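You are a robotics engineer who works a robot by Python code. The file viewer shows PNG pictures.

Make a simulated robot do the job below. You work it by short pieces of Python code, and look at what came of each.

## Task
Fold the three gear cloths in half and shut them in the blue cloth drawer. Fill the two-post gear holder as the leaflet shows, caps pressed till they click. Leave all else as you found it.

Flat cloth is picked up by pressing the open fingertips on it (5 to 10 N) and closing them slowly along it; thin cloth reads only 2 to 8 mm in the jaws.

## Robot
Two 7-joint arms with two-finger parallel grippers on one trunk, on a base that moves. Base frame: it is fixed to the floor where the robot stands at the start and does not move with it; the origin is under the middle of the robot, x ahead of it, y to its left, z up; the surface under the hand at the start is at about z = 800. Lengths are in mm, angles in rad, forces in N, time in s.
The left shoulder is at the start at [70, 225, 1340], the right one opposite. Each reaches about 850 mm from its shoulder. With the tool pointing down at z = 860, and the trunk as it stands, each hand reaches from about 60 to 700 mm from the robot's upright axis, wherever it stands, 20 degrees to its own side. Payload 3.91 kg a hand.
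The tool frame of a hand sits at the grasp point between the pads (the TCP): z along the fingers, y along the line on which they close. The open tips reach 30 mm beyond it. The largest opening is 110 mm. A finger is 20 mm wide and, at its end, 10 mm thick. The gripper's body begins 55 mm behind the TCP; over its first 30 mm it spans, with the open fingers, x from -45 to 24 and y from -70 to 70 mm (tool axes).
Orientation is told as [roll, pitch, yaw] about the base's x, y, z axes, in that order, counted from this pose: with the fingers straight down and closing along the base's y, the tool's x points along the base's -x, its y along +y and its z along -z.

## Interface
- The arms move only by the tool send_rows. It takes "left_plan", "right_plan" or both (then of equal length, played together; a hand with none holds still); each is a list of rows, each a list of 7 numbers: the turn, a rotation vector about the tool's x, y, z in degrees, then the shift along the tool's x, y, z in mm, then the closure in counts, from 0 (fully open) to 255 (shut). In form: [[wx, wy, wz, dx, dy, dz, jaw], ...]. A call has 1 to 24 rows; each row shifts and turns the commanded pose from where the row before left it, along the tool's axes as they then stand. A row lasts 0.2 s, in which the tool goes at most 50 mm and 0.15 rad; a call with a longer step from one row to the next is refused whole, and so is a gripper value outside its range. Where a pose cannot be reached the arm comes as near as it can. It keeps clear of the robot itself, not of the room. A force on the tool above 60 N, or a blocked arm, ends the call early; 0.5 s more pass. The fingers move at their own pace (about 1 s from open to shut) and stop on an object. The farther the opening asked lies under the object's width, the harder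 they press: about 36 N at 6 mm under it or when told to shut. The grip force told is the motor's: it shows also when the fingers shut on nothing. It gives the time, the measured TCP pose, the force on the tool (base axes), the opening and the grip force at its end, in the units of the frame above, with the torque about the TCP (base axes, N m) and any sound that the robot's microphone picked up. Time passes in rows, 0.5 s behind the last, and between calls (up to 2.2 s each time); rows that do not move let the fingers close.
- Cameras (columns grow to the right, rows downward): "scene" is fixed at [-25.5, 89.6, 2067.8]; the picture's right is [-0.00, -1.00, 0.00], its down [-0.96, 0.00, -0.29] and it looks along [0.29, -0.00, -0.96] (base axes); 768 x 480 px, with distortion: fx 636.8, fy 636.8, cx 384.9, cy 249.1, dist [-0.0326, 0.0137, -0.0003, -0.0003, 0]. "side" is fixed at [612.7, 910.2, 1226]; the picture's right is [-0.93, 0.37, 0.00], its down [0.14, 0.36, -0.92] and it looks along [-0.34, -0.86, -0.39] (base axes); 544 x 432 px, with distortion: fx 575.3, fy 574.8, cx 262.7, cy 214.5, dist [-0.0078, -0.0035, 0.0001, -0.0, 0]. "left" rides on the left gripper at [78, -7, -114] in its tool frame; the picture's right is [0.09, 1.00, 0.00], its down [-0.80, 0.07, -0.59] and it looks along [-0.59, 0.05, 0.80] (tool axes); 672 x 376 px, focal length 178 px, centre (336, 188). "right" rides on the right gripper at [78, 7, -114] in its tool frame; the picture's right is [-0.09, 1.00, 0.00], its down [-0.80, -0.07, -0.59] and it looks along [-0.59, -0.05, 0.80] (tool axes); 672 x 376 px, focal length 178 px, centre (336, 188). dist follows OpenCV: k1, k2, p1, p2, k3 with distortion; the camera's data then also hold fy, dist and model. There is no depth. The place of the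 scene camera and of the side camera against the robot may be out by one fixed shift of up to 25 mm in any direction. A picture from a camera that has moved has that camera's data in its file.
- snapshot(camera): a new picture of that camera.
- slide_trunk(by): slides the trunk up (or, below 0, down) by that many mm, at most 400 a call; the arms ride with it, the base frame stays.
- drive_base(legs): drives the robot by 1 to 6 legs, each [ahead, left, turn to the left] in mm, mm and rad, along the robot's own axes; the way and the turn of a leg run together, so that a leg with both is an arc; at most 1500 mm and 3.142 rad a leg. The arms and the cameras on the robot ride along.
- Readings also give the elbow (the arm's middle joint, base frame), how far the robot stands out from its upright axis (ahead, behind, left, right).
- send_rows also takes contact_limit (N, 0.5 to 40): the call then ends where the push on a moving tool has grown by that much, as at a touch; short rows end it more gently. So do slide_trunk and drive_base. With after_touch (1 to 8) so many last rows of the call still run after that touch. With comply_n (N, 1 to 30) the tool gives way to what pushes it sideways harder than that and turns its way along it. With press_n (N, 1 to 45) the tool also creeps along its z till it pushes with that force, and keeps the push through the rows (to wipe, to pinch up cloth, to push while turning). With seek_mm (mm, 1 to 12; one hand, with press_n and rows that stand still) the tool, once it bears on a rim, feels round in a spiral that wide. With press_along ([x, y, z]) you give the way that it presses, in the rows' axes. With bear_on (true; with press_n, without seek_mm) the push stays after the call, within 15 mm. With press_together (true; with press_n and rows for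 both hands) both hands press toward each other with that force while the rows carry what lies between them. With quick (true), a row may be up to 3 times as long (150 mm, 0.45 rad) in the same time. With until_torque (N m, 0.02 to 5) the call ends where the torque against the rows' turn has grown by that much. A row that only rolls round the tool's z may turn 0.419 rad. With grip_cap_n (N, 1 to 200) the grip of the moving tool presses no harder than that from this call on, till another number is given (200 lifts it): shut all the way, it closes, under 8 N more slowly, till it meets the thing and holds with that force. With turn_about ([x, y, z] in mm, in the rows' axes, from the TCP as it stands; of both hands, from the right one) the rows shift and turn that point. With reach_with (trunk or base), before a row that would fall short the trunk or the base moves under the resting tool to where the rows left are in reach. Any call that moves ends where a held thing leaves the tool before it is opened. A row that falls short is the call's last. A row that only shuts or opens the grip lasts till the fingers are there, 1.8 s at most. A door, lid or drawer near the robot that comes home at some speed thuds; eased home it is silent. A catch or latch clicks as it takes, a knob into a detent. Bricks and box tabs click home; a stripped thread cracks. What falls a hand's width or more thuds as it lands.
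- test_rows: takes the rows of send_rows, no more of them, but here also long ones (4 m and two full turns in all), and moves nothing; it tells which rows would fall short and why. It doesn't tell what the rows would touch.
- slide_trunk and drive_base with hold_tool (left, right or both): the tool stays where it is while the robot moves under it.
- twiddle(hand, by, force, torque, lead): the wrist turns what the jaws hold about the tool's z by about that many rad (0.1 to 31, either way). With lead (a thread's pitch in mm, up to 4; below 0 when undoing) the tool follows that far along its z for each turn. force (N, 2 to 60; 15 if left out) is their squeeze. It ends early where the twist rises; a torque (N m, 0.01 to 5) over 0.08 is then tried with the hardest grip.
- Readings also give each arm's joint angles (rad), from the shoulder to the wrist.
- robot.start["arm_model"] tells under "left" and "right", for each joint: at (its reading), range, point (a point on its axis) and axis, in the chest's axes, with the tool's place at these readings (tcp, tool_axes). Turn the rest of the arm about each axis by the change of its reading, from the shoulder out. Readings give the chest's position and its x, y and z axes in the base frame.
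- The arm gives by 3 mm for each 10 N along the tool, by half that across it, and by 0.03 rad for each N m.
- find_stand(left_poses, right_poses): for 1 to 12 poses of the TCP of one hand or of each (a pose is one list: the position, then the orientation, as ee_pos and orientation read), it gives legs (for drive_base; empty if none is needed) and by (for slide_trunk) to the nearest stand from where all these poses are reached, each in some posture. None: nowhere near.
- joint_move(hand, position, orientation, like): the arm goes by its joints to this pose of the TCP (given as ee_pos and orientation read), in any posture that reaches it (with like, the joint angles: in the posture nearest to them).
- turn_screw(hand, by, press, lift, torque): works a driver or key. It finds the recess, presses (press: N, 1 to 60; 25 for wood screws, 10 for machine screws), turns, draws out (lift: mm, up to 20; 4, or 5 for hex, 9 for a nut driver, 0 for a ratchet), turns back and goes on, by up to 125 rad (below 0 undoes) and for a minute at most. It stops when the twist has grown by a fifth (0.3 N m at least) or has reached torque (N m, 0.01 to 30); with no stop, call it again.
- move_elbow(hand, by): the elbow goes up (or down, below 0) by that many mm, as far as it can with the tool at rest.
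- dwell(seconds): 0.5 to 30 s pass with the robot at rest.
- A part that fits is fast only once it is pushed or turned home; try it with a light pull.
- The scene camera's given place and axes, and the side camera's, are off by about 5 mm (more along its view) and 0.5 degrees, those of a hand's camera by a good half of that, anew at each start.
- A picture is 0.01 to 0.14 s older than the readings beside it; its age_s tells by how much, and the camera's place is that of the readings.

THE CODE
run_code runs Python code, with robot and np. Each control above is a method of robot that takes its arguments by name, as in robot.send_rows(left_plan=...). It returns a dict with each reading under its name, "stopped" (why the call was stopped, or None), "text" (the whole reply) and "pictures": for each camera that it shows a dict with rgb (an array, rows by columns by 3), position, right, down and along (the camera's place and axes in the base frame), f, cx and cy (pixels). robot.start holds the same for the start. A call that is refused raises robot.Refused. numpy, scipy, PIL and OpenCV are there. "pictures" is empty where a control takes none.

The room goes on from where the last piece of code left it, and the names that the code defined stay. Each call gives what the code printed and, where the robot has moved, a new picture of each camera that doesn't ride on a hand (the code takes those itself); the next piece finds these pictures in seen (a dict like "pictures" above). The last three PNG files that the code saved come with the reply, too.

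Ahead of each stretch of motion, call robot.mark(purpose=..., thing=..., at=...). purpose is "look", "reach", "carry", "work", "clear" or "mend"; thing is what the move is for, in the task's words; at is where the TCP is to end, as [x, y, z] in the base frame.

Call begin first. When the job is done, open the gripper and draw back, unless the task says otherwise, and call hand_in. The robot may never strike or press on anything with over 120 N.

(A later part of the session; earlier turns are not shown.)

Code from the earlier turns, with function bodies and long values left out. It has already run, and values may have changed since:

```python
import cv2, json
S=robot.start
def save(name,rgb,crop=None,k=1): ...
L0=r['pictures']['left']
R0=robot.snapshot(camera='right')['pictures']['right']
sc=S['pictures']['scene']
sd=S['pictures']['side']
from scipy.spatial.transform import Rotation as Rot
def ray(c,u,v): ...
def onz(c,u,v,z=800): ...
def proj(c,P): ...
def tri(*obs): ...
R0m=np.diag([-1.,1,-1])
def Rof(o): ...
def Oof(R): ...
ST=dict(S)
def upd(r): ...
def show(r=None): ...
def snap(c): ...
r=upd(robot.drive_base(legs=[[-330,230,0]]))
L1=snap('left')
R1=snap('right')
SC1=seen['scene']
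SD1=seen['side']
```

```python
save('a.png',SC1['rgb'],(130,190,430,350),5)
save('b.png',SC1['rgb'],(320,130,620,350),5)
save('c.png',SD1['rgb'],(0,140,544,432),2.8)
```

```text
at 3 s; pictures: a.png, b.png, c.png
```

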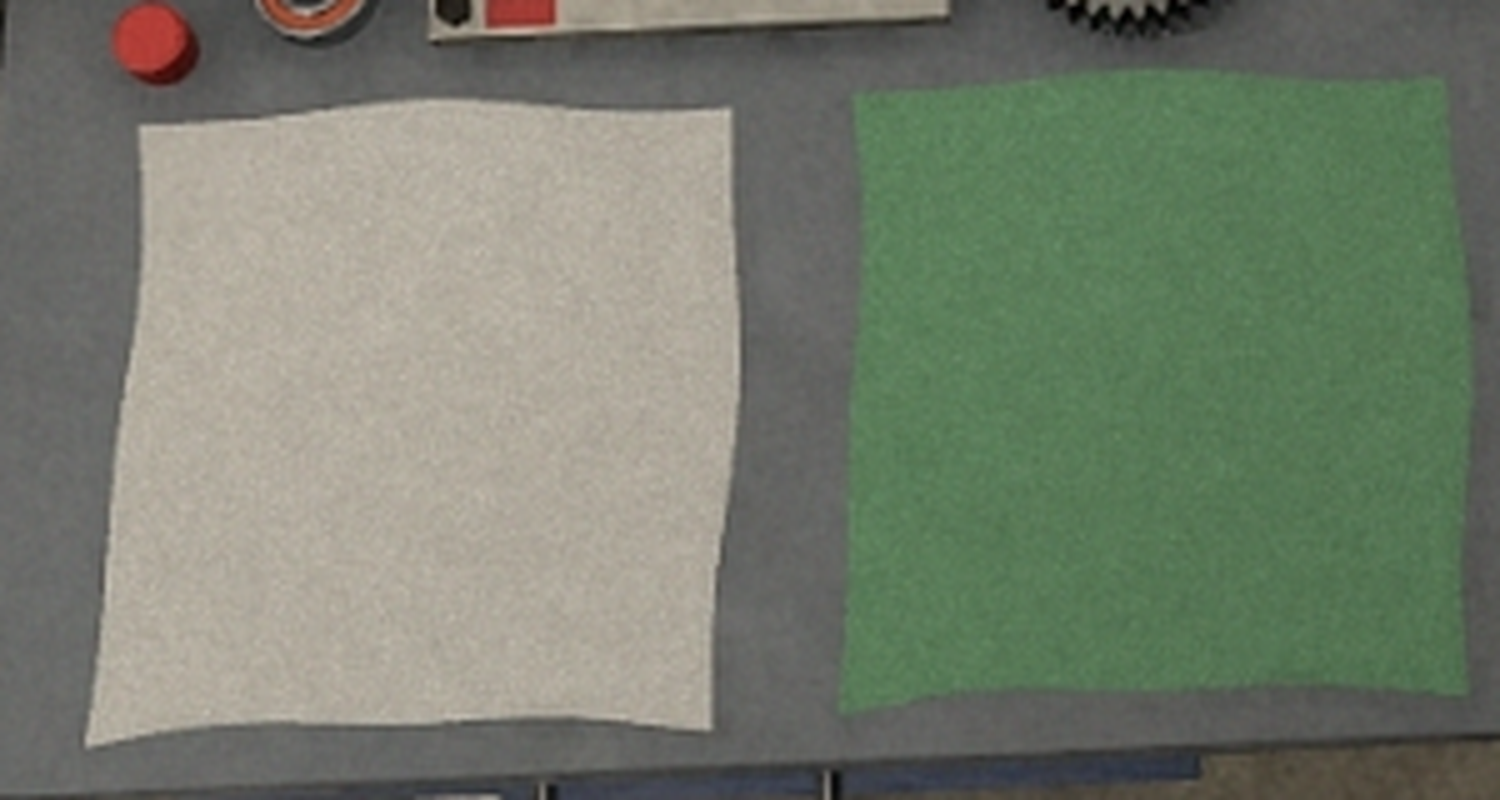

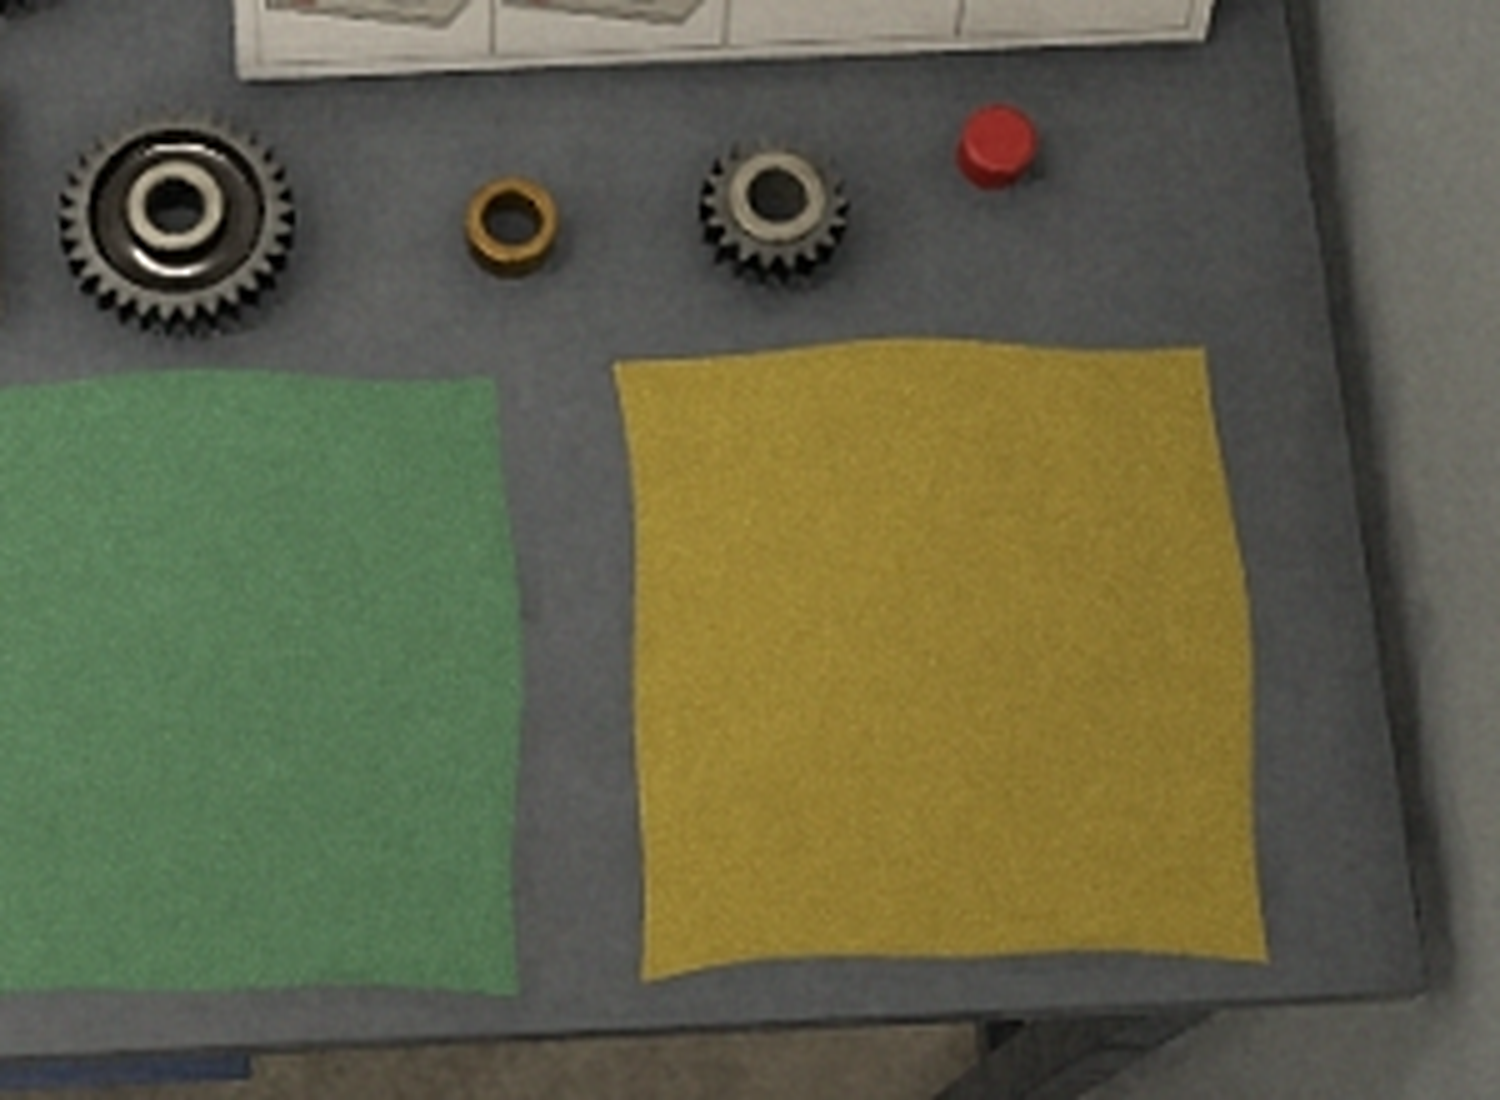

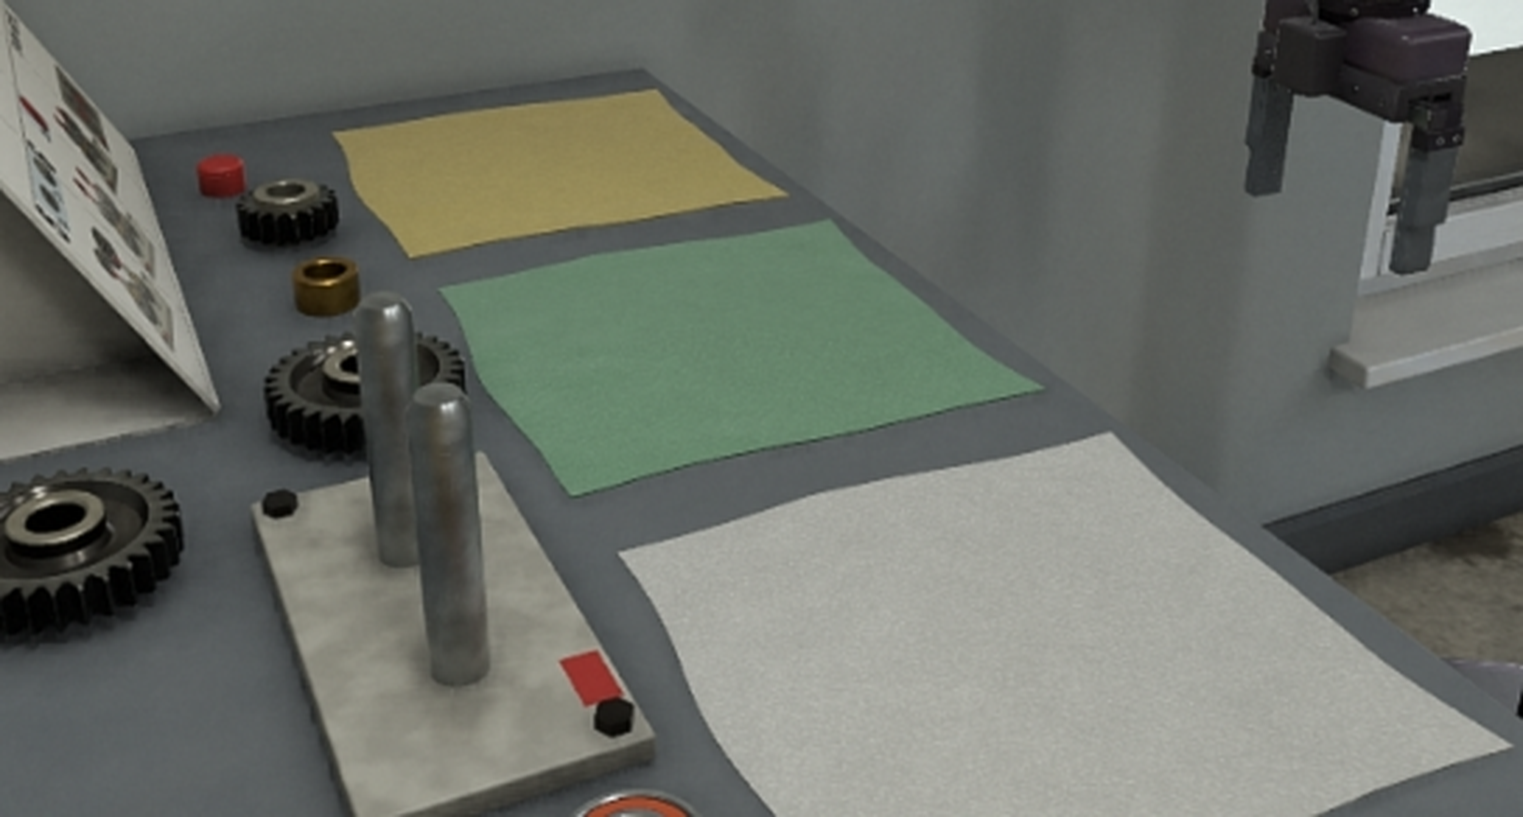

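```python
from scipy.optimize import least_squares
def Z(x,y,x0,y0,k): return (x0+x/k,y0+y/k)
OBS=[] # (camkey, pic, name, u, v)
def add(key,pic,d,x0,y0,k):
    for n,(x,y) in d.items(): OBS.append((key,pic,n,*Z(x,y,x0,y0,k)))
add('scene',SC1,dict(wFL=(138,126),wFR=(732,108),wNL=(85,748),wNR=(712,731),gFL=(853,95),gFR=(1445,77),gNL=(838,715),gNR=(1468,696)),130,190,5)
add('scene',SC1,dict(yFL=(614,365),yFR=(1204,348),yNL=(642,982),yNR=(1269,963)),320,130,5)
add('side',SD1,dict(wFR=(618,553),wNL=(1513,745),wNR=(1112,432),gFL=(573,495),gFR=(440,290),gNL=(1045,387),gNR=(829,220),yFL=(411,257),yFR=(332,132),yNL=(789,195),yNR=(657,90)),0,140,2.8)
add('left',L0,dict(wFL=(742,397),wFR=(410,381),gFL=(343,385)),0,0,2)
add('right',R0,dict(yNL=(533,14),yFR=(360,485),gFL=(1040,428),wFR=(1116,416)),0,0,2)
add('left',L1,dict(wNR=(368,358),gNL=(222,364),gFL=(690,737),wFR=(785,735),gFR=(178,718),yFL=(82,722)),0,140,5)
add('right',R1,dict(wNL=(1187,331)),280,160,4.5)
add('right',R1,dict(yNR=(186,537)),0,0,2)
# free points
add('scene',SC1,dict(p_dr=(1200,127)),130,320,5); add('left',L1,dict(p_dr=(325,109)),0,140,5); add('right',R1,dict(p_dr=(83,173)),280,160,4.5)
add('scene',SC1,dict(p_red=(620,659),p_top1=(625,433),p_top2=(843,425)),110,60,5); add('side',SD1,dict(p_red=(590,678),p_top1=(439,393),p_top2=(382,300)),0,140,2.8); add('right',R0,dict(p_red=(1222,457)),0,0,2)
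def tip(Sx,h,s): # centre of finger tip end
    R=Rof(Sx[h+'_orientation']); return np.array(Sx[h+'_ee_pos'])+R@np.array([0,s*(Sx[h+'_width']/2+5),30])
KN={'k1':tip(S,'left',1),'k2':tip(S,'left',-1),'k3':tip(S,'right',1),'k4':tip(S,'right',-1),'k5':tip(ST,'right',1),'k6':tip(ST,'right',-1)}
add('side',sd,dict(k1=(1030,1019),k2=(861,835),k3=(615,533),k4=(556,475)),0,0,2.5)
add('side',SD1,dict(k5=(1410,268),k6=(1265,191)),0,140,2.8)
CORR={k:np.zeros(6) for k in('scene','side','left','right')}
def cc(key,pic,corr=None):
    x=(corr or CORR)[key]; c=dict(pic); M=np.array([pic['right'],pic['down'],pic['along']],float).T
    u,_,vt=np.linalg.svd(M); M=u@vt
    c['position']=np.array(pic['position'])+(M@x[:3] if key in('left','right') else x[:3])
    M=M@Rot.from_rotvec(x[3:]).as_matrix(); c['right'],c['down'],c['along']=M.T; return c
def bundle(ztab=None):
    global CORR,PT
    names=sorted({o[2] for o in OBS if o[2] not in KN}); keys=list(CORR)
    x0=[0]*27+[801.]
    for n in names:
        ob=[(o[1],o[3],o[4]) for o in OBS if o[2]==n]
        x0+=list(tri(*ob)[0] if len(ob)>1 else onz(*ob[0]))
    def res(x,full=False):
        co={k:x[6*i:6*i+6] for i,k in enumerate(keys)}; sh=x[24:27]; z=x[27]
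        P={n:x[28+3*i:31+3*i] for i,n in enumerate(names)}; P.update(KN); e=[]
        for k,pic,n,u,v in OBS: e+=list((proj(cc(k,pic,co),P[n])[0]-[u,v])/(0.4 if k=='scene' else 0.6))
        m=len(e)
        for k in keys:
            f=k in('scene','side')
            e+=list((co[k][:3]-(sh if f else 0))/(6 if f else 2.5))+list(co[k][3:]/(0.008 if f else 0.005))
        e+=list(sh/14); e.append((z-801)/5 if ztab is None else (z-ztab)/0.5)
        e+=[(P[n][2]-z)/0.4 for n in names if not n.startswith('p_')]
        return (co,P,z,np.array(e[:m]).reshape(-1,2)) if full else np.array(e)
    s=least_squares(res,np.array(x0),loss='soft_l1',x_scale='jac'); CORR,PT,z,e=res(s.x,True)
    print('z',z,{k:(v[:3],np.degrees(v[3:]).round(2).tolist()) for k,v in CORR.items()})
    print('big',[(o[0],o[2],ee) for o,ee in zip(OBS,e) if np.abs(ee).max()>1.5])
bundle()
for n in PT: print(n,PT[n])
a,b,c=cc('scene',SC1),cc('left',L1),cc('right',R1)
print('hR',tri((a,*Z(826,205,130,320,5)),(b,*Z(440,124,0,140,5)),(c,*Z(380,170,280,160,4.5))))
print('hL',tri((a,*Z(547,217,130,320,5)),(b,*Z(755,130,0,140,5))))
```

```text
z 801.3133932717565 {'scene': (array([  0.5,  -4.1, -14.9]), [-0.28, -0.28, -0.2]), 'side': (array([ -0. , -18. ,  -8.5]), [-0.04, 0.42, 0.19]), 'left': (array([-1.3,  0. , -5.6]), [-0.05, -0.36, -0.13]), 'right': (array([-2. , -1. ,  1.6]), [-0.09, -0.53, 0.05])}
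big []
gFL [440.9 268.7 801.9]
gFR [448.8  20.5 801.2]
gNL [179.8 263.2 801.4]
gNR [188.2  14.3 801.3]
p_dr [177.  123.9 651.1]
p_red [475.4 408.1 811.8]
p_top1 [520.  382.2 932.9]
p_top2 [524.1 297.6 932.5]
wFL [426.6 568.5 801.3]
wFR [434.9 318.8 801.3]
wNL [165.  562.  801.2]
wNR [173.  313.6 801.2]
yFL [455.  -29.8 801.4]
yFR [ 463.4 -278.9  801.4]
yNL [194.1 -35.1 801.3]
yNR [ 201.9 -284.5  801.2]
k1 [338.6 569.4 864.1]
k2 [338.6 449.4 864.3]
k3 [307.7  70.9 851.9]
k4 [307.7 -49.1 851.9]
k5 [-21.  301.1 852. ]
k6 [-21.3 181.1 852.2]
hR (array([133. , 278.6, 719.2]), [1.7, 1.0, 1.9])
hL (array([127.6, 393.6, 717.7]), [1.5, 1.5])
at 3 s; pictures: none, as the robot has not moved
```

```python
AM=S['arm_model']
def chest(st=None):
    st=st or ST
    return np.array(st['chest position'],float),np.array(st['chest axes'],float).T
def fk(h,q,ch=None,pts=False):
    m=AM[h]; R=np.eye(3); t=np.zeros(3); P=[]
    for i in range(7):
        p=np.array(m['point'][i]); a=np.array(m['axis'][i]); a=a/np.linalg.norm(a)
        P.append(R@p+t)
        Ri=Rot.from_rotvec(a*(q[i]-m['at'][i])).as_matrix()
        t=R@(p-Ri@p)+t; R=R@Ri
    c,C=ch or chest()
    tcp=C@(R@np.array(m['tcp'])+t)+c; Rt=C@R@np.array(m['tool_axes']).T
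    return (tcp,Rt,np.array([C@p+c for p in P])) if pts else (tcp,Rt)
def ik(h,p,R,q0,ch=None,w=0.3):
    rg=np.array(AM[h]['range']); q0=np.clip(q0,rg[:,0]+1e-3,rg[:,1]-1e-3)
    def f(q):
        a,B=fk(h,q,ch); return np.r_[a-p,200*Rot.from_matrix(B@R.T).as_rotvec(),w*(q-q0)]
    s=least_squares(f,q0,bounds=(rg[:,0],rg[:,1]),max_nfev=60); return s.x,np.linalg.norm(s.fun[:6])
def mkch(x,y,z,th=0): return np.array([x,y,z],float),Rot.from_euler('z',th).as_matrix()
def pose(h): return np.array(ST[h+'_ee_pos'],float),Rof(ST[h+'_orientation'])
def jaw(w): return float(np.clip(255*(1-w/110),0,255))
def torows(p,R,seq):
    rows=[]
    for p2,R2,j in seq:
        rows.append([*np.degrees(Rot.from_matrix(R.T@R2).as_rotvec()),*(R.T@(np.array(p2)-p)),j]); p,R=np.array(p2),R2
    return [[float(x) for x in r] for r in rows]
def tool(zdir,xdir):
    z=np.array(zdir,float); z/=np.linalg.norm(z); x=np.array(xdir,float); x-=z*(x@z); x/=np.linalg.norm(x); return np.c_[x,np.cross(z,x),z]
for h in('left','right'): print(fk(h,ST[h+'_joint angles'])[0],ST[h+'_ee_pos'])
TH=0.032; ex=np.array([np.cos(TH),np.sin(TH),0]); ey=np.array([-np.sin(TH),np.cos(TH),0]); ez=np.array([0,0,1.])
a=cc('scene',SC1)
print('edge',onz(a,120,350.5,800),onz(a,605,328.5,800),onz(a,576,130,800),'wallfoot',onz(a,536,400,0),onz(a,543,470,0),'wall line',tri((a,655,120),(cc('side',SD1),200,34)))
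H=np.array([128,336,718.])
for pit in(30,45):
  for sx in(1,-1):
    Rh=tool(ex*np.cos(np.radians(pit))-ez*np.sin(np.radians(pit)),sx*ey)
    q=np.array(ST['left_joint angles'])
    for d in(0,150,300):
        q,e=ik('left',H-ex*d,Rh,q); print(pit,sx,d,q.round(2).tolist(),round(e,1),fk('left',q,pts=True)[2][3])
```

```text
[  9.1 738.  895.6] [11.6, 739.5, 894.1]
[-23.3 240.4 883.8] [-21.1, 241.2, 882.1]
edge [143.2 613.8 800. ] [ 190.2 -346.5  800. ] [ 626.8 -325.2  800. ] wallfoot [ 100.2 -382.8    0. ] [-109.6 -391.5    0. ] wall line (array([ 353.9, -281.4, 1160.2]), [95.7, 95.7])
30 1 0 [-0.21, -0.18, -0.17, 1.08, 0.25, 0.16, -1.63] 0.0 [-299.2  398.4 1047.6]
30 1 150 [-0.51, 0.02, -0.53, 1.27, 0.57, 0.24, -1.37] 0.0 [-389.6  452.8 1069.4]
30 1 300 [-0.74, 0.04, -0.63, 1.22, 0.75, 0.48, -1.26] 0.0 [-449.4  458.  1107.9]
30 -1 0 [-0.2, -0.4, 0.23, 1.09, -0.07, 0.19, 1.13] 0.0 [-295.1  342.8 1063.7]
30 -1 150 [-0.61, -0.4, 0.12, 1.32, -0.13, 0.34, 1.15] 0.0 [-401.2  341.2 1101.6]
30 -1 300 [-0.89, -0.36, 0.08, 1.3, -0.22, 0.62, 1.15] 0.0 [-464.   351.3 1147.4]
45 1 0 [-0.19, -0.1, -0.31, 1.22, 0.34, -0.26, -1.54] 0.0 [-294.5  420.7 1043.5]
45 1 150 [-0.5, 0.11, -0.59, 1.45, 0.57, -0.18, -1.37] 0.0 [-387.6  477.4 1069.3]
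45 1 300 [-0.75, 0.18, -0.73, 1.45, 0.75, 0.05, -1.29] 0.0 [-450.4  495.8 1112.1]
45 -1 0 [-0.21, -0.4, 0.12, 1.23, 0.14, -0.18, 1.17] 0.0 [-296.8  340.9 1064.8]
45 -1 150 [-0.65, -0.4, 0.01, 1.49, 0.07, -0.03, 1.19] 0.0 [-410.   339.3 1108. ]
45 -1 300 [-0.98, -0.37, -0.03, 1.52, -0.01, 0.24, 1.23] 0.0 [-479.6  348.2 1167.4]
at 3 s; pictures: none, as the robot has not moved
```

```python
from scipy.spatial.transform import Slerp
def curve(pts,rad=40):
    # polyline with rounded corners -> dense points and waypoint parameter
    pts=[np.array(p,float) for p in pts]; out=[pts[0]]; par=[0.]
    for i in range(1,len(pts)):
        a,b=pts[i-1],pts[i]; l=np.linalg.norm(b-a)
        if i<len(pts)-1:
            c=pts[i+1]; l2=np.linalg.norm(c-b); r=min(rad,l/2,l2/2)
            if r<1e-3: out.append(b);par.append(i);continue
            s,e=b+(a-b)*r/l,b+(c-b)*r/l2
            for t in np.linspace(0,1,11):
                out.append((1-t)**2*s+2*t*(1-t)*b+t*t*e); par.append((1-t)**2*(i-r/l)+2*t*(1-t)*i+t*t*(i+r/l2))
        else: out.append(b); par.append(i)
    return np.array(out),np.array(par)
JW={'left':0.,'right':0.}
def dense(h,wps,rad,start=None):
    p0,R0=start or pose(h); P=[p0];Rs=[R0];J=[JW[h]]
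    for w in wps:
        P.append(np.array(w[0],float)); Rs.append(w[1] if len(w)>1 and w[1] is not None else Rs[-1]); J.append(jaw(w[2]) if len(w)>2 and w[2] is not None else J[-1])
    C,par=curve(P,rad); u=np.linspace(0,len(wps),60*len(wps)+1)
    X=np.c_[[np.interp(u,par,C[:,k]) for k in range(3)]].T
    sl=Slerp(np.arange(len(Rs)),Rot.from_matrix(np.array(Rs))); RR=sl(u)
    return u,X,RR,sl,np.interp(u,np.arange(len(J)),J),(p0,R0)
def plan(wp,v=42,w=0.135,rad=40,n=None,ease=True,start=None):
    D={h:dense(h,wp[h],rad,start and start.get(h)) for h in wp}; cost={}
    for h,(u,X,RR,sl,J,_) in D.items():
        cost[h]=np.maximum(np.linalg.norm(np.diff(X,axis=0),axis=1)/v,(RR[:-1].inv()*RR[1:]).magnitude()/w)+1e-6
    if len({len(c) for c in cost.values()})==1:
        m=np.max(list(cost.values()),axis=0); cost={h:m for h in cost}
    T=max(c.sum() for c in cost.values())
    n=n or max(2,int(np.ceil(T+(1.9 if ease else 0))))
    wt=np.ones(n)
    if ease and n>=5: wt[[0,-1]]=0.35; wt[[1,-2]]=0.75
    elif ease and n>=3: wt[[0,-1]]=0.5
    fr=np.cumsum(wt)/wt.sum(); out={}; seqs={}
    for h,(u,X,RR,sl,J,(p0,R0)) in D.items():
        cs=np.r_[0,np.cumsum(cost[h])]; uu=np.clip(np.interp(fr*cs[-1],cs,u),0,u[-1])
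        seqs[h]=[(np.array([np.interp(a,u,X[:,k]) for k in range(3)]),sl(a).as_matrix(),float(np.interp(a,u,J))) for a in uu]
        out[h+'_plan']=torows(p0,R0,seqs[h])
    return out,seqs
def send(pl,**kw):
    n=len(next(iter(pl.values())))
    for i in range(0,n,24):
        r=upd(robot.send_rows(**{k:v[i:i+24] for k,v in pl.items()},**kw))
        for k,v in pl.items(): JW[k[:-5]]=v[min(i+23,n-1)][6]
        if r['stopped']: break
    tail=[l for l in r['text'].split('\n') if not any(l.startswith(x) for x in('clock','left_','right_','trunk tr','robot x','stands','chest'))]
    if tail: print('>>',' | '.join(tail))
    return r
def go(wp,v=42,w=0.135,rad=40,n=None,ease=True,hold=0,**kw):
    pl,_=plan(wp,v,w,rad,n,ease)
    for k in pl: pl[k]+=[[0,0,0,0,0,0,pl[k][-1][6]]]*hold
    return send(pl,**kw)
def test(wp,**kw):
    pl,_=plan(wp,**kw); print('rows',len(next(iter(pl.values()))),robot.test_rows(**{k:v[:24] for k,v in pl.items()})['text'])
pit=np.radians(35); zh=ex*np.cos(pit)-ez*np.sin(pit); Rh=tool(zh,ey)
RLc=tool(-ez,ey); RRc=tool(-ez,-ey)
wp={'left':[(H-zh*75,Rh,38)],'right':[([70,40,930],RRc,46)]}
test(wp)
```

```text
rows 15 every row is in reach
at 3 s; pictures: scene, side
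```

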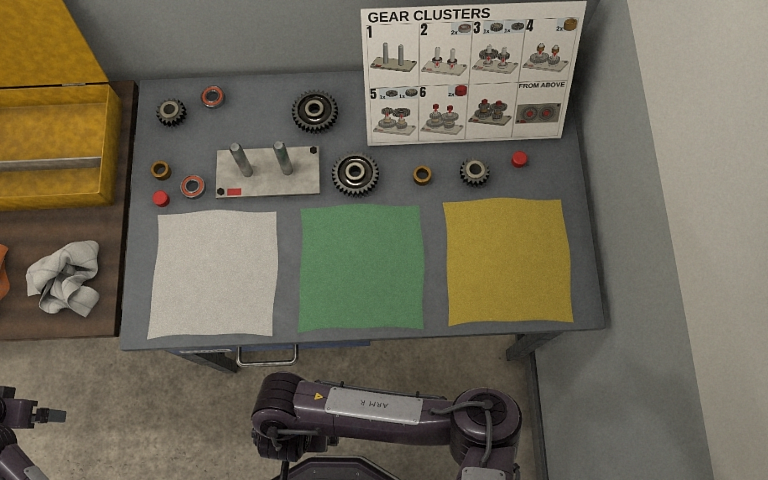

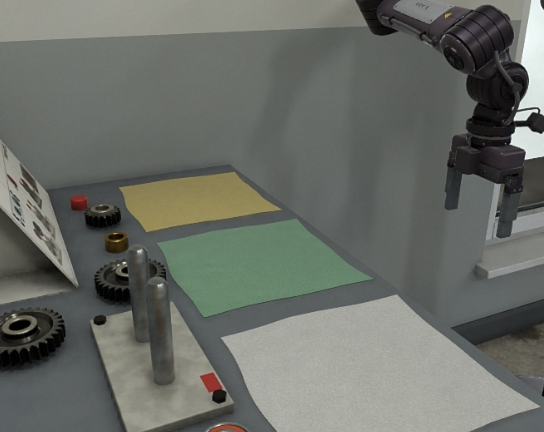

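```python
robot.mark(purpose='reach',thing='blue cloth drawer handle',at=(H-zh*75).tolist())
r=go(wp); show()
L2=snap('left'); R2=snap('right')
im=L2['rgb'].copy(); 
save('b.png',im,k=2); save('c.png',R2['rgb'],k=2)
print(proj(cc('left',L2),[H,H+ey*50,H-ey*50])*2)
```

```text
>> left joints allow a turn about the tool's z of: [3.142, -1.571] | right joints allow a turn about the tool's z of: [1.92, -4.189]
t 7.3 stopped None base [-325.2, 232.1, -0.005] chest [-324.5, 229.7, 1338.9]
left [67.0, 332.9, 760.9] [0.956, 0.003, -1.539] F [1.1, 1.7, 1.0] w 37.0 g 0.0 q [-0.291, 0.213, -0.747, 1.442, 0.686, -0.22, -1.253] el [-328.0, 506.0, 1051.0]
right [68.9, 38.8, 929.8] [-0.002, -0.002, 1.604] F [0.5, -1.1, -0.9] w 45.1 g 0.1 q [1.508, 0.801, -2.002, 1.922, -1.131, -0.202, 1.049] el [-39.0, -198.0, 1317.0]
[[678.7 289. ]
 [688.3 191.9]
 [671.6 361.5]]
at 7 s; pictures: scene, side, b.png, c.png
```

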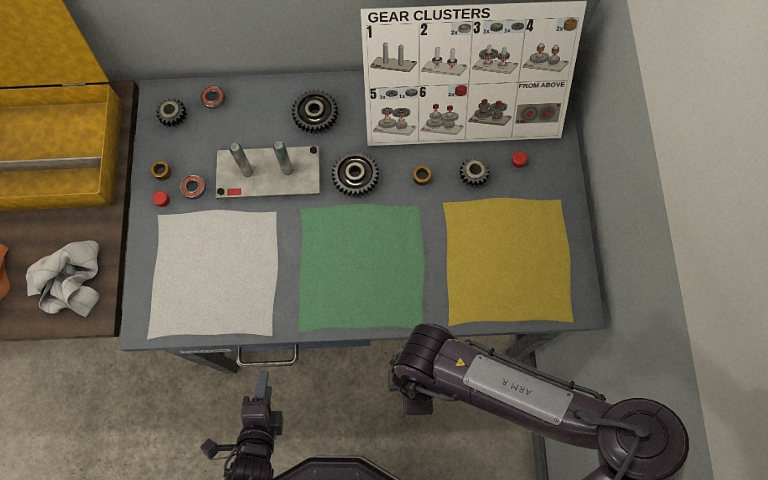

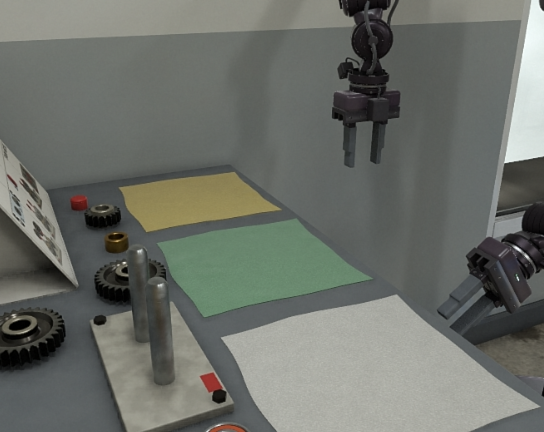

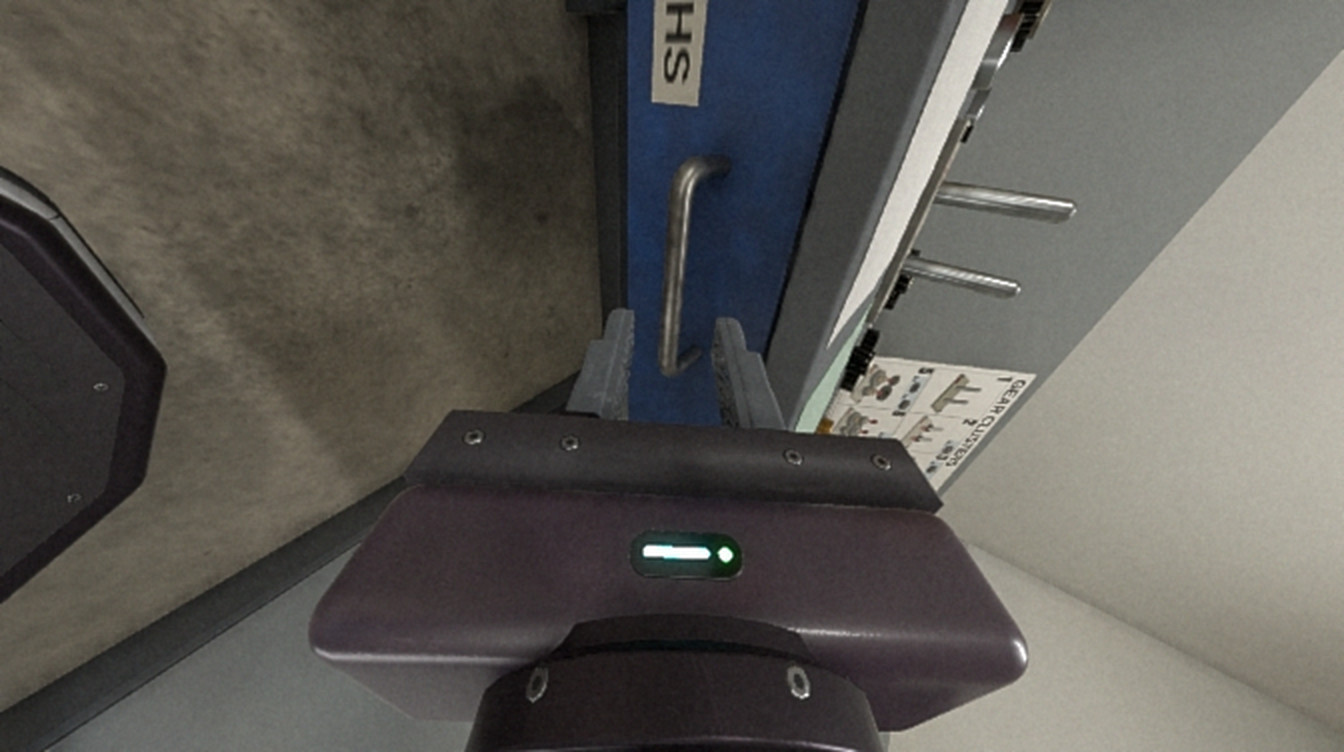

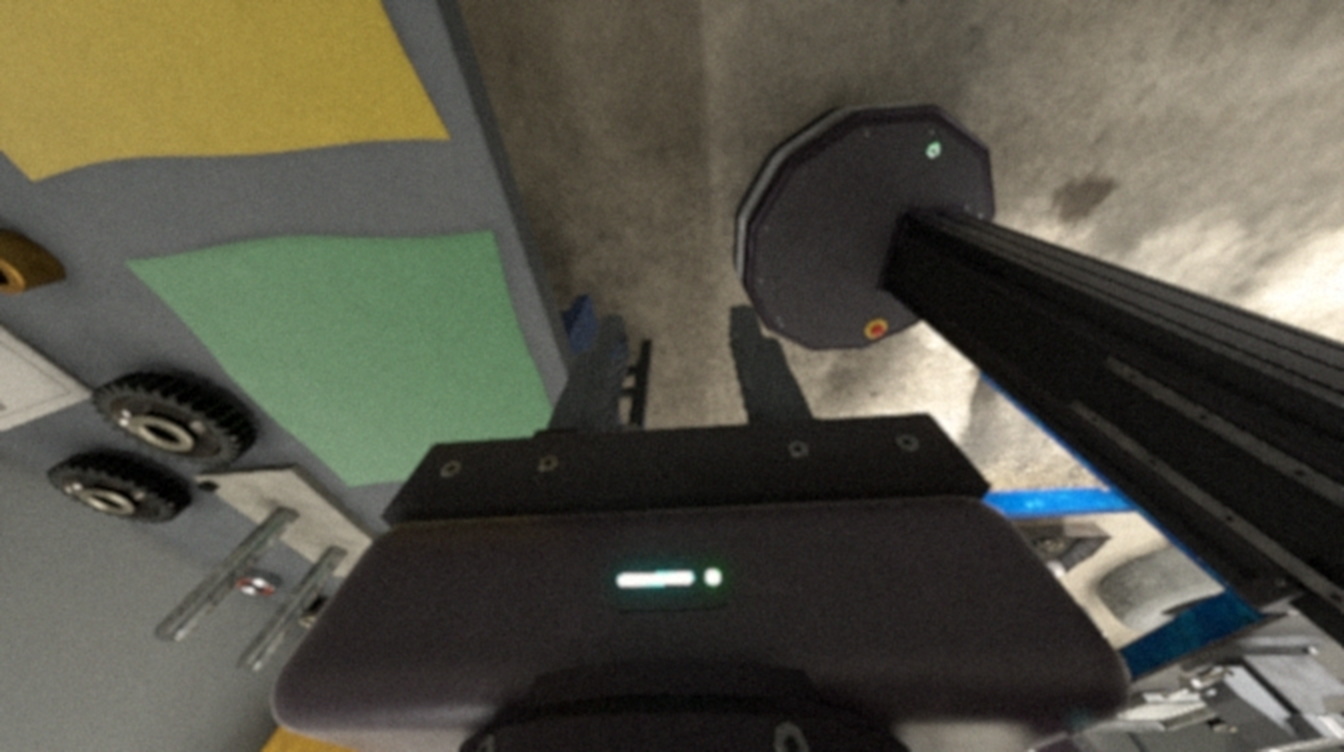

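```python
TB=0.048; bx=np.array([np.cos(TB),np.sin(TB),0]); by=np.array([-np.sin(TB),np.cos(TB),0])
zh=bx*np.cos(pit)-ez*np.sin(pit); Rh=tool(zh,by)
G=H+[-1,0,-2]-zh*8
test({'left':[(G,Rh),(G-bx*310,Rh)]},rad=0)
robot.mark(purpose='reach',thing='blue cloth drawer handle',at=G.tolist())
pl,_=plan({'left':[(G,Rh,38)]},v=20); pl['left_plan']+=[[0,0,0,0,0,0,255]]
r=send(pl); show()
if 6<ST['left_width']<18:
    p,R=pose('left'); robot.mark(purpose='work',thing='blue cloth drawer',at=(p-bx*210).tolist())
    r=go({'left':[(p-bx*210,R)]},v=18,comply_n=8); show()
L3=snap('left'); save('b.png',L3['rgb'],k=2)
```

```text
rows 11 left hand would fall short: row 9, 10, 11 (row 9: the arm would meet the robot's body; short by 28.0 mm and 0.0 rad; no clear posture reaches the last pose from here; it does with the base -100.0 mm ahead and 0.0 to the left; it does with the tool turned by [-0.157, 0.0, -0.209] rad about the base axes; with reach_with the robot looks for a place from which the rows are in reach)
>> left joints allow a turn about the tool's z of: [3.665, -1.222]
t 9.8 stopped None base [-325.2, 232.1, -0.005] chest [-324.2, 229.5, 1338.9]
left [121.2, 336.1, 722.3] [0.967, -0.002, -1.522] F [1.4, 1.9, 3.9] w 11.7 g 35.9 q [-0.117, 0.113, -0.7, 1.145, 0.602, -0.145, -1.164] el [-277.0, 476.0, 1040.0]
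right [69.0, 38.6, 929.7] [-0.002, -0.002, 1.604] F [0.4, -1.0, -1.4] w 45.1 g 0.0 q [1.508, 0.801, -2.002, 1.923, -1.131, -0.204, 1.049] el [-39.0, -198.0, 1317.0]
>> left joints allow a turn about the tool's z of: [2.269, -2.269]
t 13.0 stopped None base [-325.2, 232.1, -0.005] chest [-324.0, 229.5, 1338.9]
left [-85.0, 326.2, 722.5] [0.97, -0.003, -1.52] F [9.4, 0.6, 3.4] w 11.7 g 35.5 q [-0.532, 0.185, -0.834, 1.33, 0.864, 0.086, -1.171] el [-397.0, 496.0, 1076.0]
right [69.5, 38.7, 929.8] [-0.002, -0.002, 1.604] F [-0.8, -1.5, -0.2] w 45.1 g 0.0 q [1.508, 0.801, -2.002, 1.922, -1.131, -0.202, 1.049] el [-39.0, -198.0, 1317.0]
at 13 s; pictures: scene, side, b.png
```

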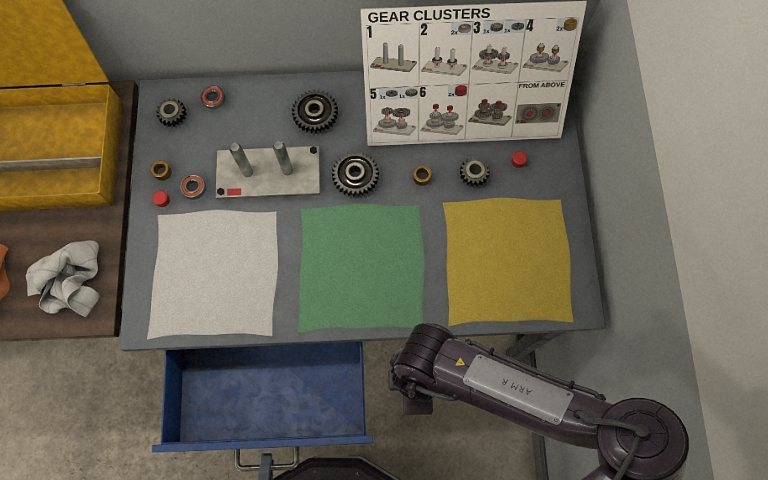

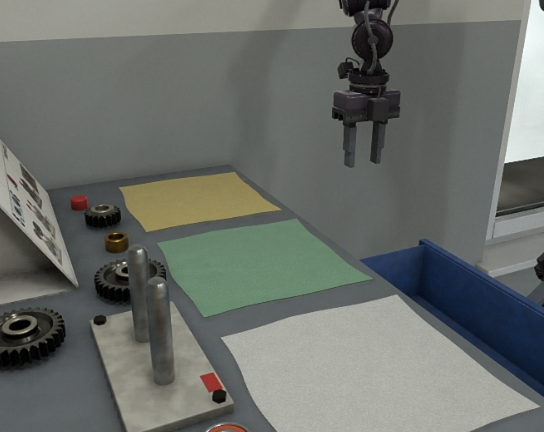

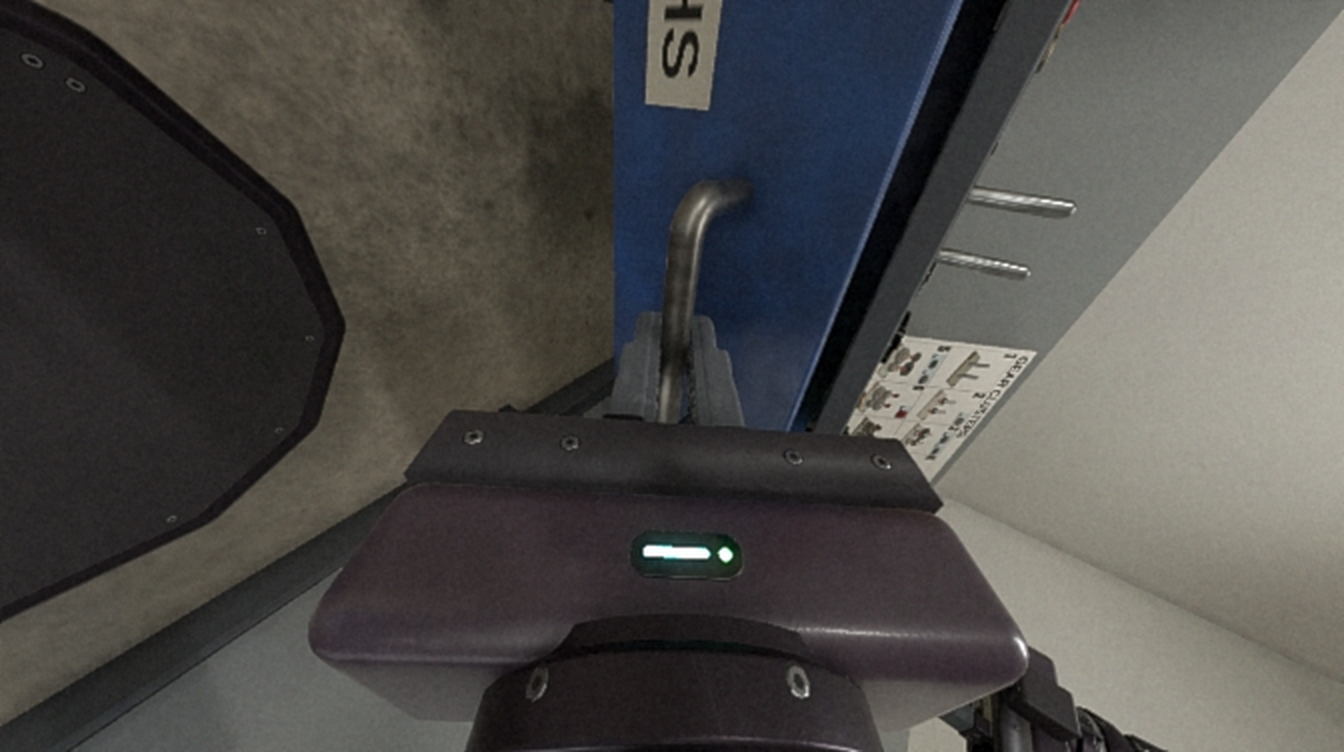

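```python
p,R=pose('left'); robot.mark(purpose='work',thing='blue cloth drawer',at=(p-bx*90).tolist())
r=upd(robot.drive_base(legs=[[-90,-4.8,0]],contact_limit=15)); show(); print(r['text'][-300:])
```

```text
t 15.3 stopped None base [-416.6, 228.4, -0.0] chest [-414.9, 224.8, 1338.8]
left [-175.7, 321.8, 722.5] [0.97, -0.003, -1.52] F [7.9, 0.6, 3.3] w 11.7 g 36.1 q [-0.532, 0.185, -0.834, 1.33, 0.862, 0.084, -1.171] el [-487.0, 492.1, 1076.0]
right [-20.1, 35.1, 929.9] [-0.002, -0.002, 1.608] F [0.3, -0.4, 0.1] w 45.1 g 0.1 q [1.508, 0.799, -2.002, 1.92, -1.131, -0.202, 1.047] el [-127.0, -202.0, 1317.0]
 1.047]
right_elbow: [-127.0, -202.0, 1317.0]
trunk travel left (down, up): [-834.0, 106.0]
robot x, y, heading: [-416.6, 228.4, -0.0]
stands out: [470.0, 260.0, 340.0, 500.0]
chest position: [-414.9, 224.8, 1338.8]
chest axes: [[1.0, -0.0005, -0.0022], [0.0005, 1.0, 0.0007], [0.0022, -0.0007, 1.0]]
at 15 s; pictures: scene, side
```

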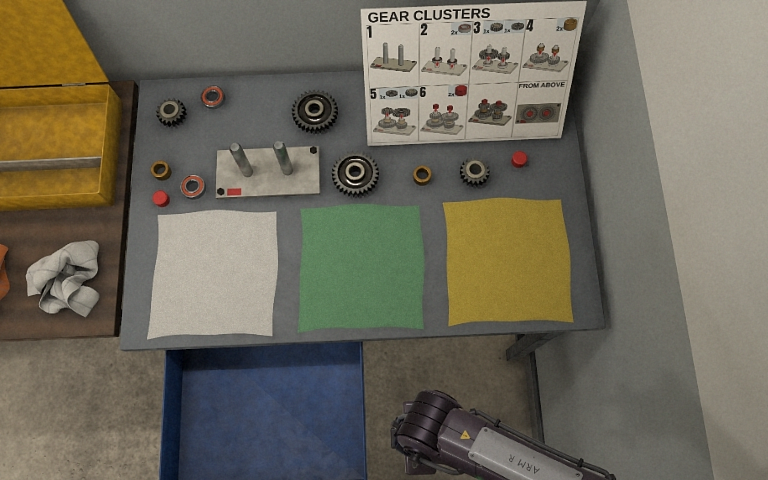

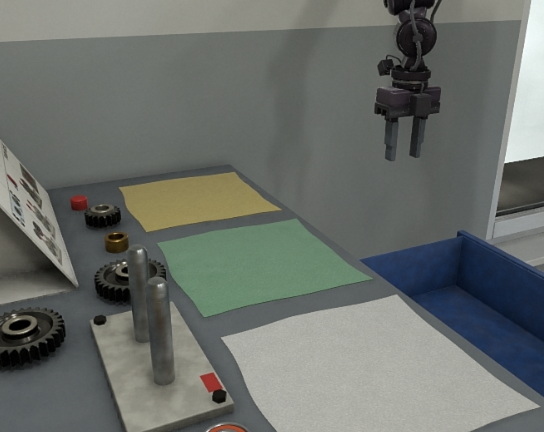

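```python
SC3=seen['scene']; SD3=seen['side']
save('a.png',SC3['rgb'],(140,330,400,480),5); save('b.png',SD3['rgb'],(344,210,544,410),5)
CL={}
for c in 'wgy':
    m=np.mean([PT[c+k] for k in('FL','FR','NL','NR')],axis=0); CL[c]=m; print(c,m)
ch=mkch(-220,292,1339)
for c in 'wg':
  for h,s,Rc in(('left',1,RLc),('right',-1,RRc)):
    q0=np.array([0.6,0.0,0,1.2,0,-1.4,-1.5*s])
    for p in(CL[c]+s*100*ey+[0,0,30],np.array([110,325+s*100,985]),np.array([10,325+s*100,692])):
        q,e=ik(h,p,Rc,q0,ch); print(c,h,p,q.round(2).tolist(),round(e,1),fk(h,q,ch,True)[2][3])
```

```text
w [299.9 440.7 801.2]
g [314.4 141.7 801.4]
y [ 328.6 -157.1  801.3]
w left [296.7 540.7 831.2] [0.24, 0.02, 0.06, 1.29, -0.04, -1.54, -1.56] 0.0 [ -61.9  521.4 1053.6]
w left [110 425 985] [-0.24, 0.11, -0.35, 2.25, 0.06, -2.0, -1.23] 0.0 [-204.8  542.6 1044.6]
w left [ 10 425 692] [-0.44, 0.23, -0.45, 1.58, -0.0, -1.09, -1.04] 0.0 [-262.   574.7 1065.5]
w right [303.1 340.8 831.2] [0.74, -0.21, -0.63, 0.59, -0.85, -1.2, -0.18] 0.0 [  55.3  138.8 1136.2]
w right [110 225 985] [-0.14, 0.08, -0.54, 2.16, -0.0, -2.01, -1.06] 0.7 [-176.7   52.1 1039.6]
w right [ 10 225 692] [0.22, 0.47, -1.29, 1.46, -0.64, -0.97, 0.25] 0.0 [ -86.4  -51.9 1070.6]
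g left [311.2 241.6 831.4] [0.56, -0.28, -0.46, 0.77, -0.15, -1.39, -0.86] 0.0 [  13.6  425.2 1106.9]
g left [110 425 985] [-0.24, 0.11, -0.35, 2.25, 0.06, -2.0, -1.23] 0.0 [-204.8  542.6 1044.6]
g left [ 10 425 692] [-0.44, 0.23, -0.45, 1.58, -0.0, -1.09, -1.04] 0.0 [-262.   574.7 1065.5]
g right [317.6  41.7 831.4] [0.52, 0.25, -0.13, 0.95, -1.17, -1.27, -0.46] 0.0 [   7.6   -5.7 1095.7]
g right [110 225 985] [-0.14, 0.08, -0.54, 2.16, -0.0, -2.01, -1.06] 0.7 [-176.7   52.1 1039.6]
g right [ 10 225 692] [0.22, 0.47, -1.29, 1.46, -0.64, -0.97, 0.25] 0.0 [ -86.4  -51.9 1070.6]
at 15 s; pictures: a.png, b.png
```

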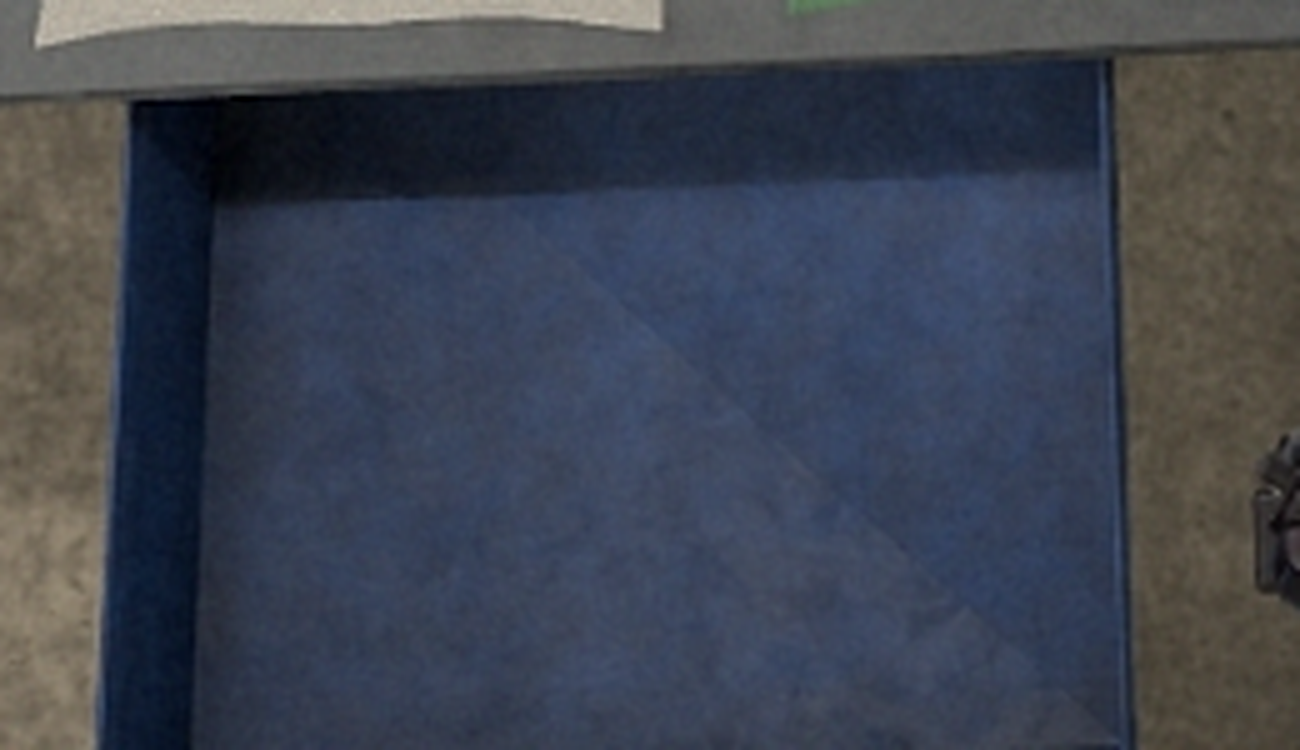

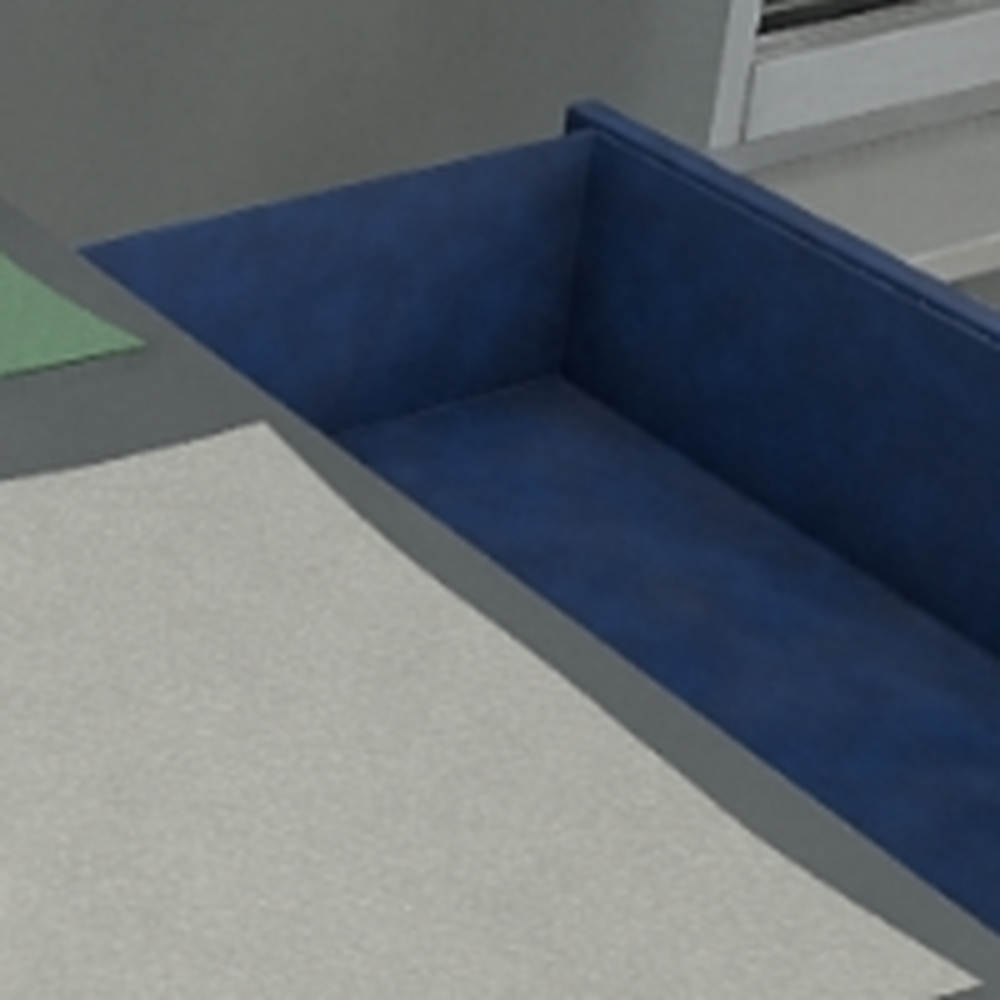

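```python
a=cc('scene',SC3); b=cc('side',SD3)
def onplane(c,u,v,p0,n):
    o,d=ray(c,u,v); return o+d*((np.array(p0)-o)@n)/(d@n)
pr=onz(a,*Z(1122,740,140,330,5),765); print('right rim',pr,onz(a,*Z(1100,65,140,330,5),765),'left rim',onz(a,*Z(104,740,140,330,5),765),onz(a,*Z(133,105,140,330,5),765))
print('floor corner',onplane(b,*Z(560,372,344,210,5),pr,by),'top corner',onplane(b,*Z(597,133,344,210,5),pr,by),'floor pt',onplane(b,*Z(335,435,344,210,5),pr,by))
print('left floor line',onz(a,*Z(192,740,140,330,5),660))
```

```text
right rim [-93.2 129.1 765. ] [165.7 141.3 765. ] left rim [-96.1 520.3 765. ] [147.6 533.1 765. ]
floor corner [-104.6  128.6  659.5] top corner [-105.4  128.5  761.9] floor pt [  3.8 133.8 658.7]
left floor line [-101.5  519.   660. ]
at 15 s; pictures: none, as the robot has not moved
```

```python
def base(): return np.array(ST['robot x, y, heading'],float)
def drive_to(x,y,th=0,via=None,**kw):
    b=base(); legs=[]; cur=b[:2]; c,s=np.cos(b[2]),np.sin(b[2])
    for t in (via or [])+[(x,y)]:
        d=np.array(t)-cur; legs.append([float(c*d[0]+s*d[1]),float(-s*d[0]+c*d[1]),0.]); cur=np.array(t)
    if th is not None and abs(th-b[2])>0.02: legs[-1][2]=float(th-b[2])
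    r=upd(robot.drive_base(legs=legs,**kw))
    if r['stopped']: print('DRIVE',r['stopped'])
    return r
HS=100
B1=np.array([-220,292.]); dB=np.r_[B1-base()[:2],0]
PL=CL['w']+HS*ey; PR=CL['w']-HS*ey
p,R=pose('left')
Rm=Slerp([0,1],Rot.from_matrix([R,RLc]))(0.35).as_matrix()
pr,_=pose('right'); tr=PR-dB+[0,0,75]
wp={'left':[(p-zh*30,R,40),([-180,340,835],Rm,44),(PL-dB+[0,0,75],RLc,46)],'right':[(pr+0.02*(tr-pr),RRc),(pr+0.2*(tr-pr),RRc),(tr,RRc,46)]}
test(wp,rad=35,v=38)
```

```text
rows 14 every row is in reach
at 15 s; pictures: scene, side
```

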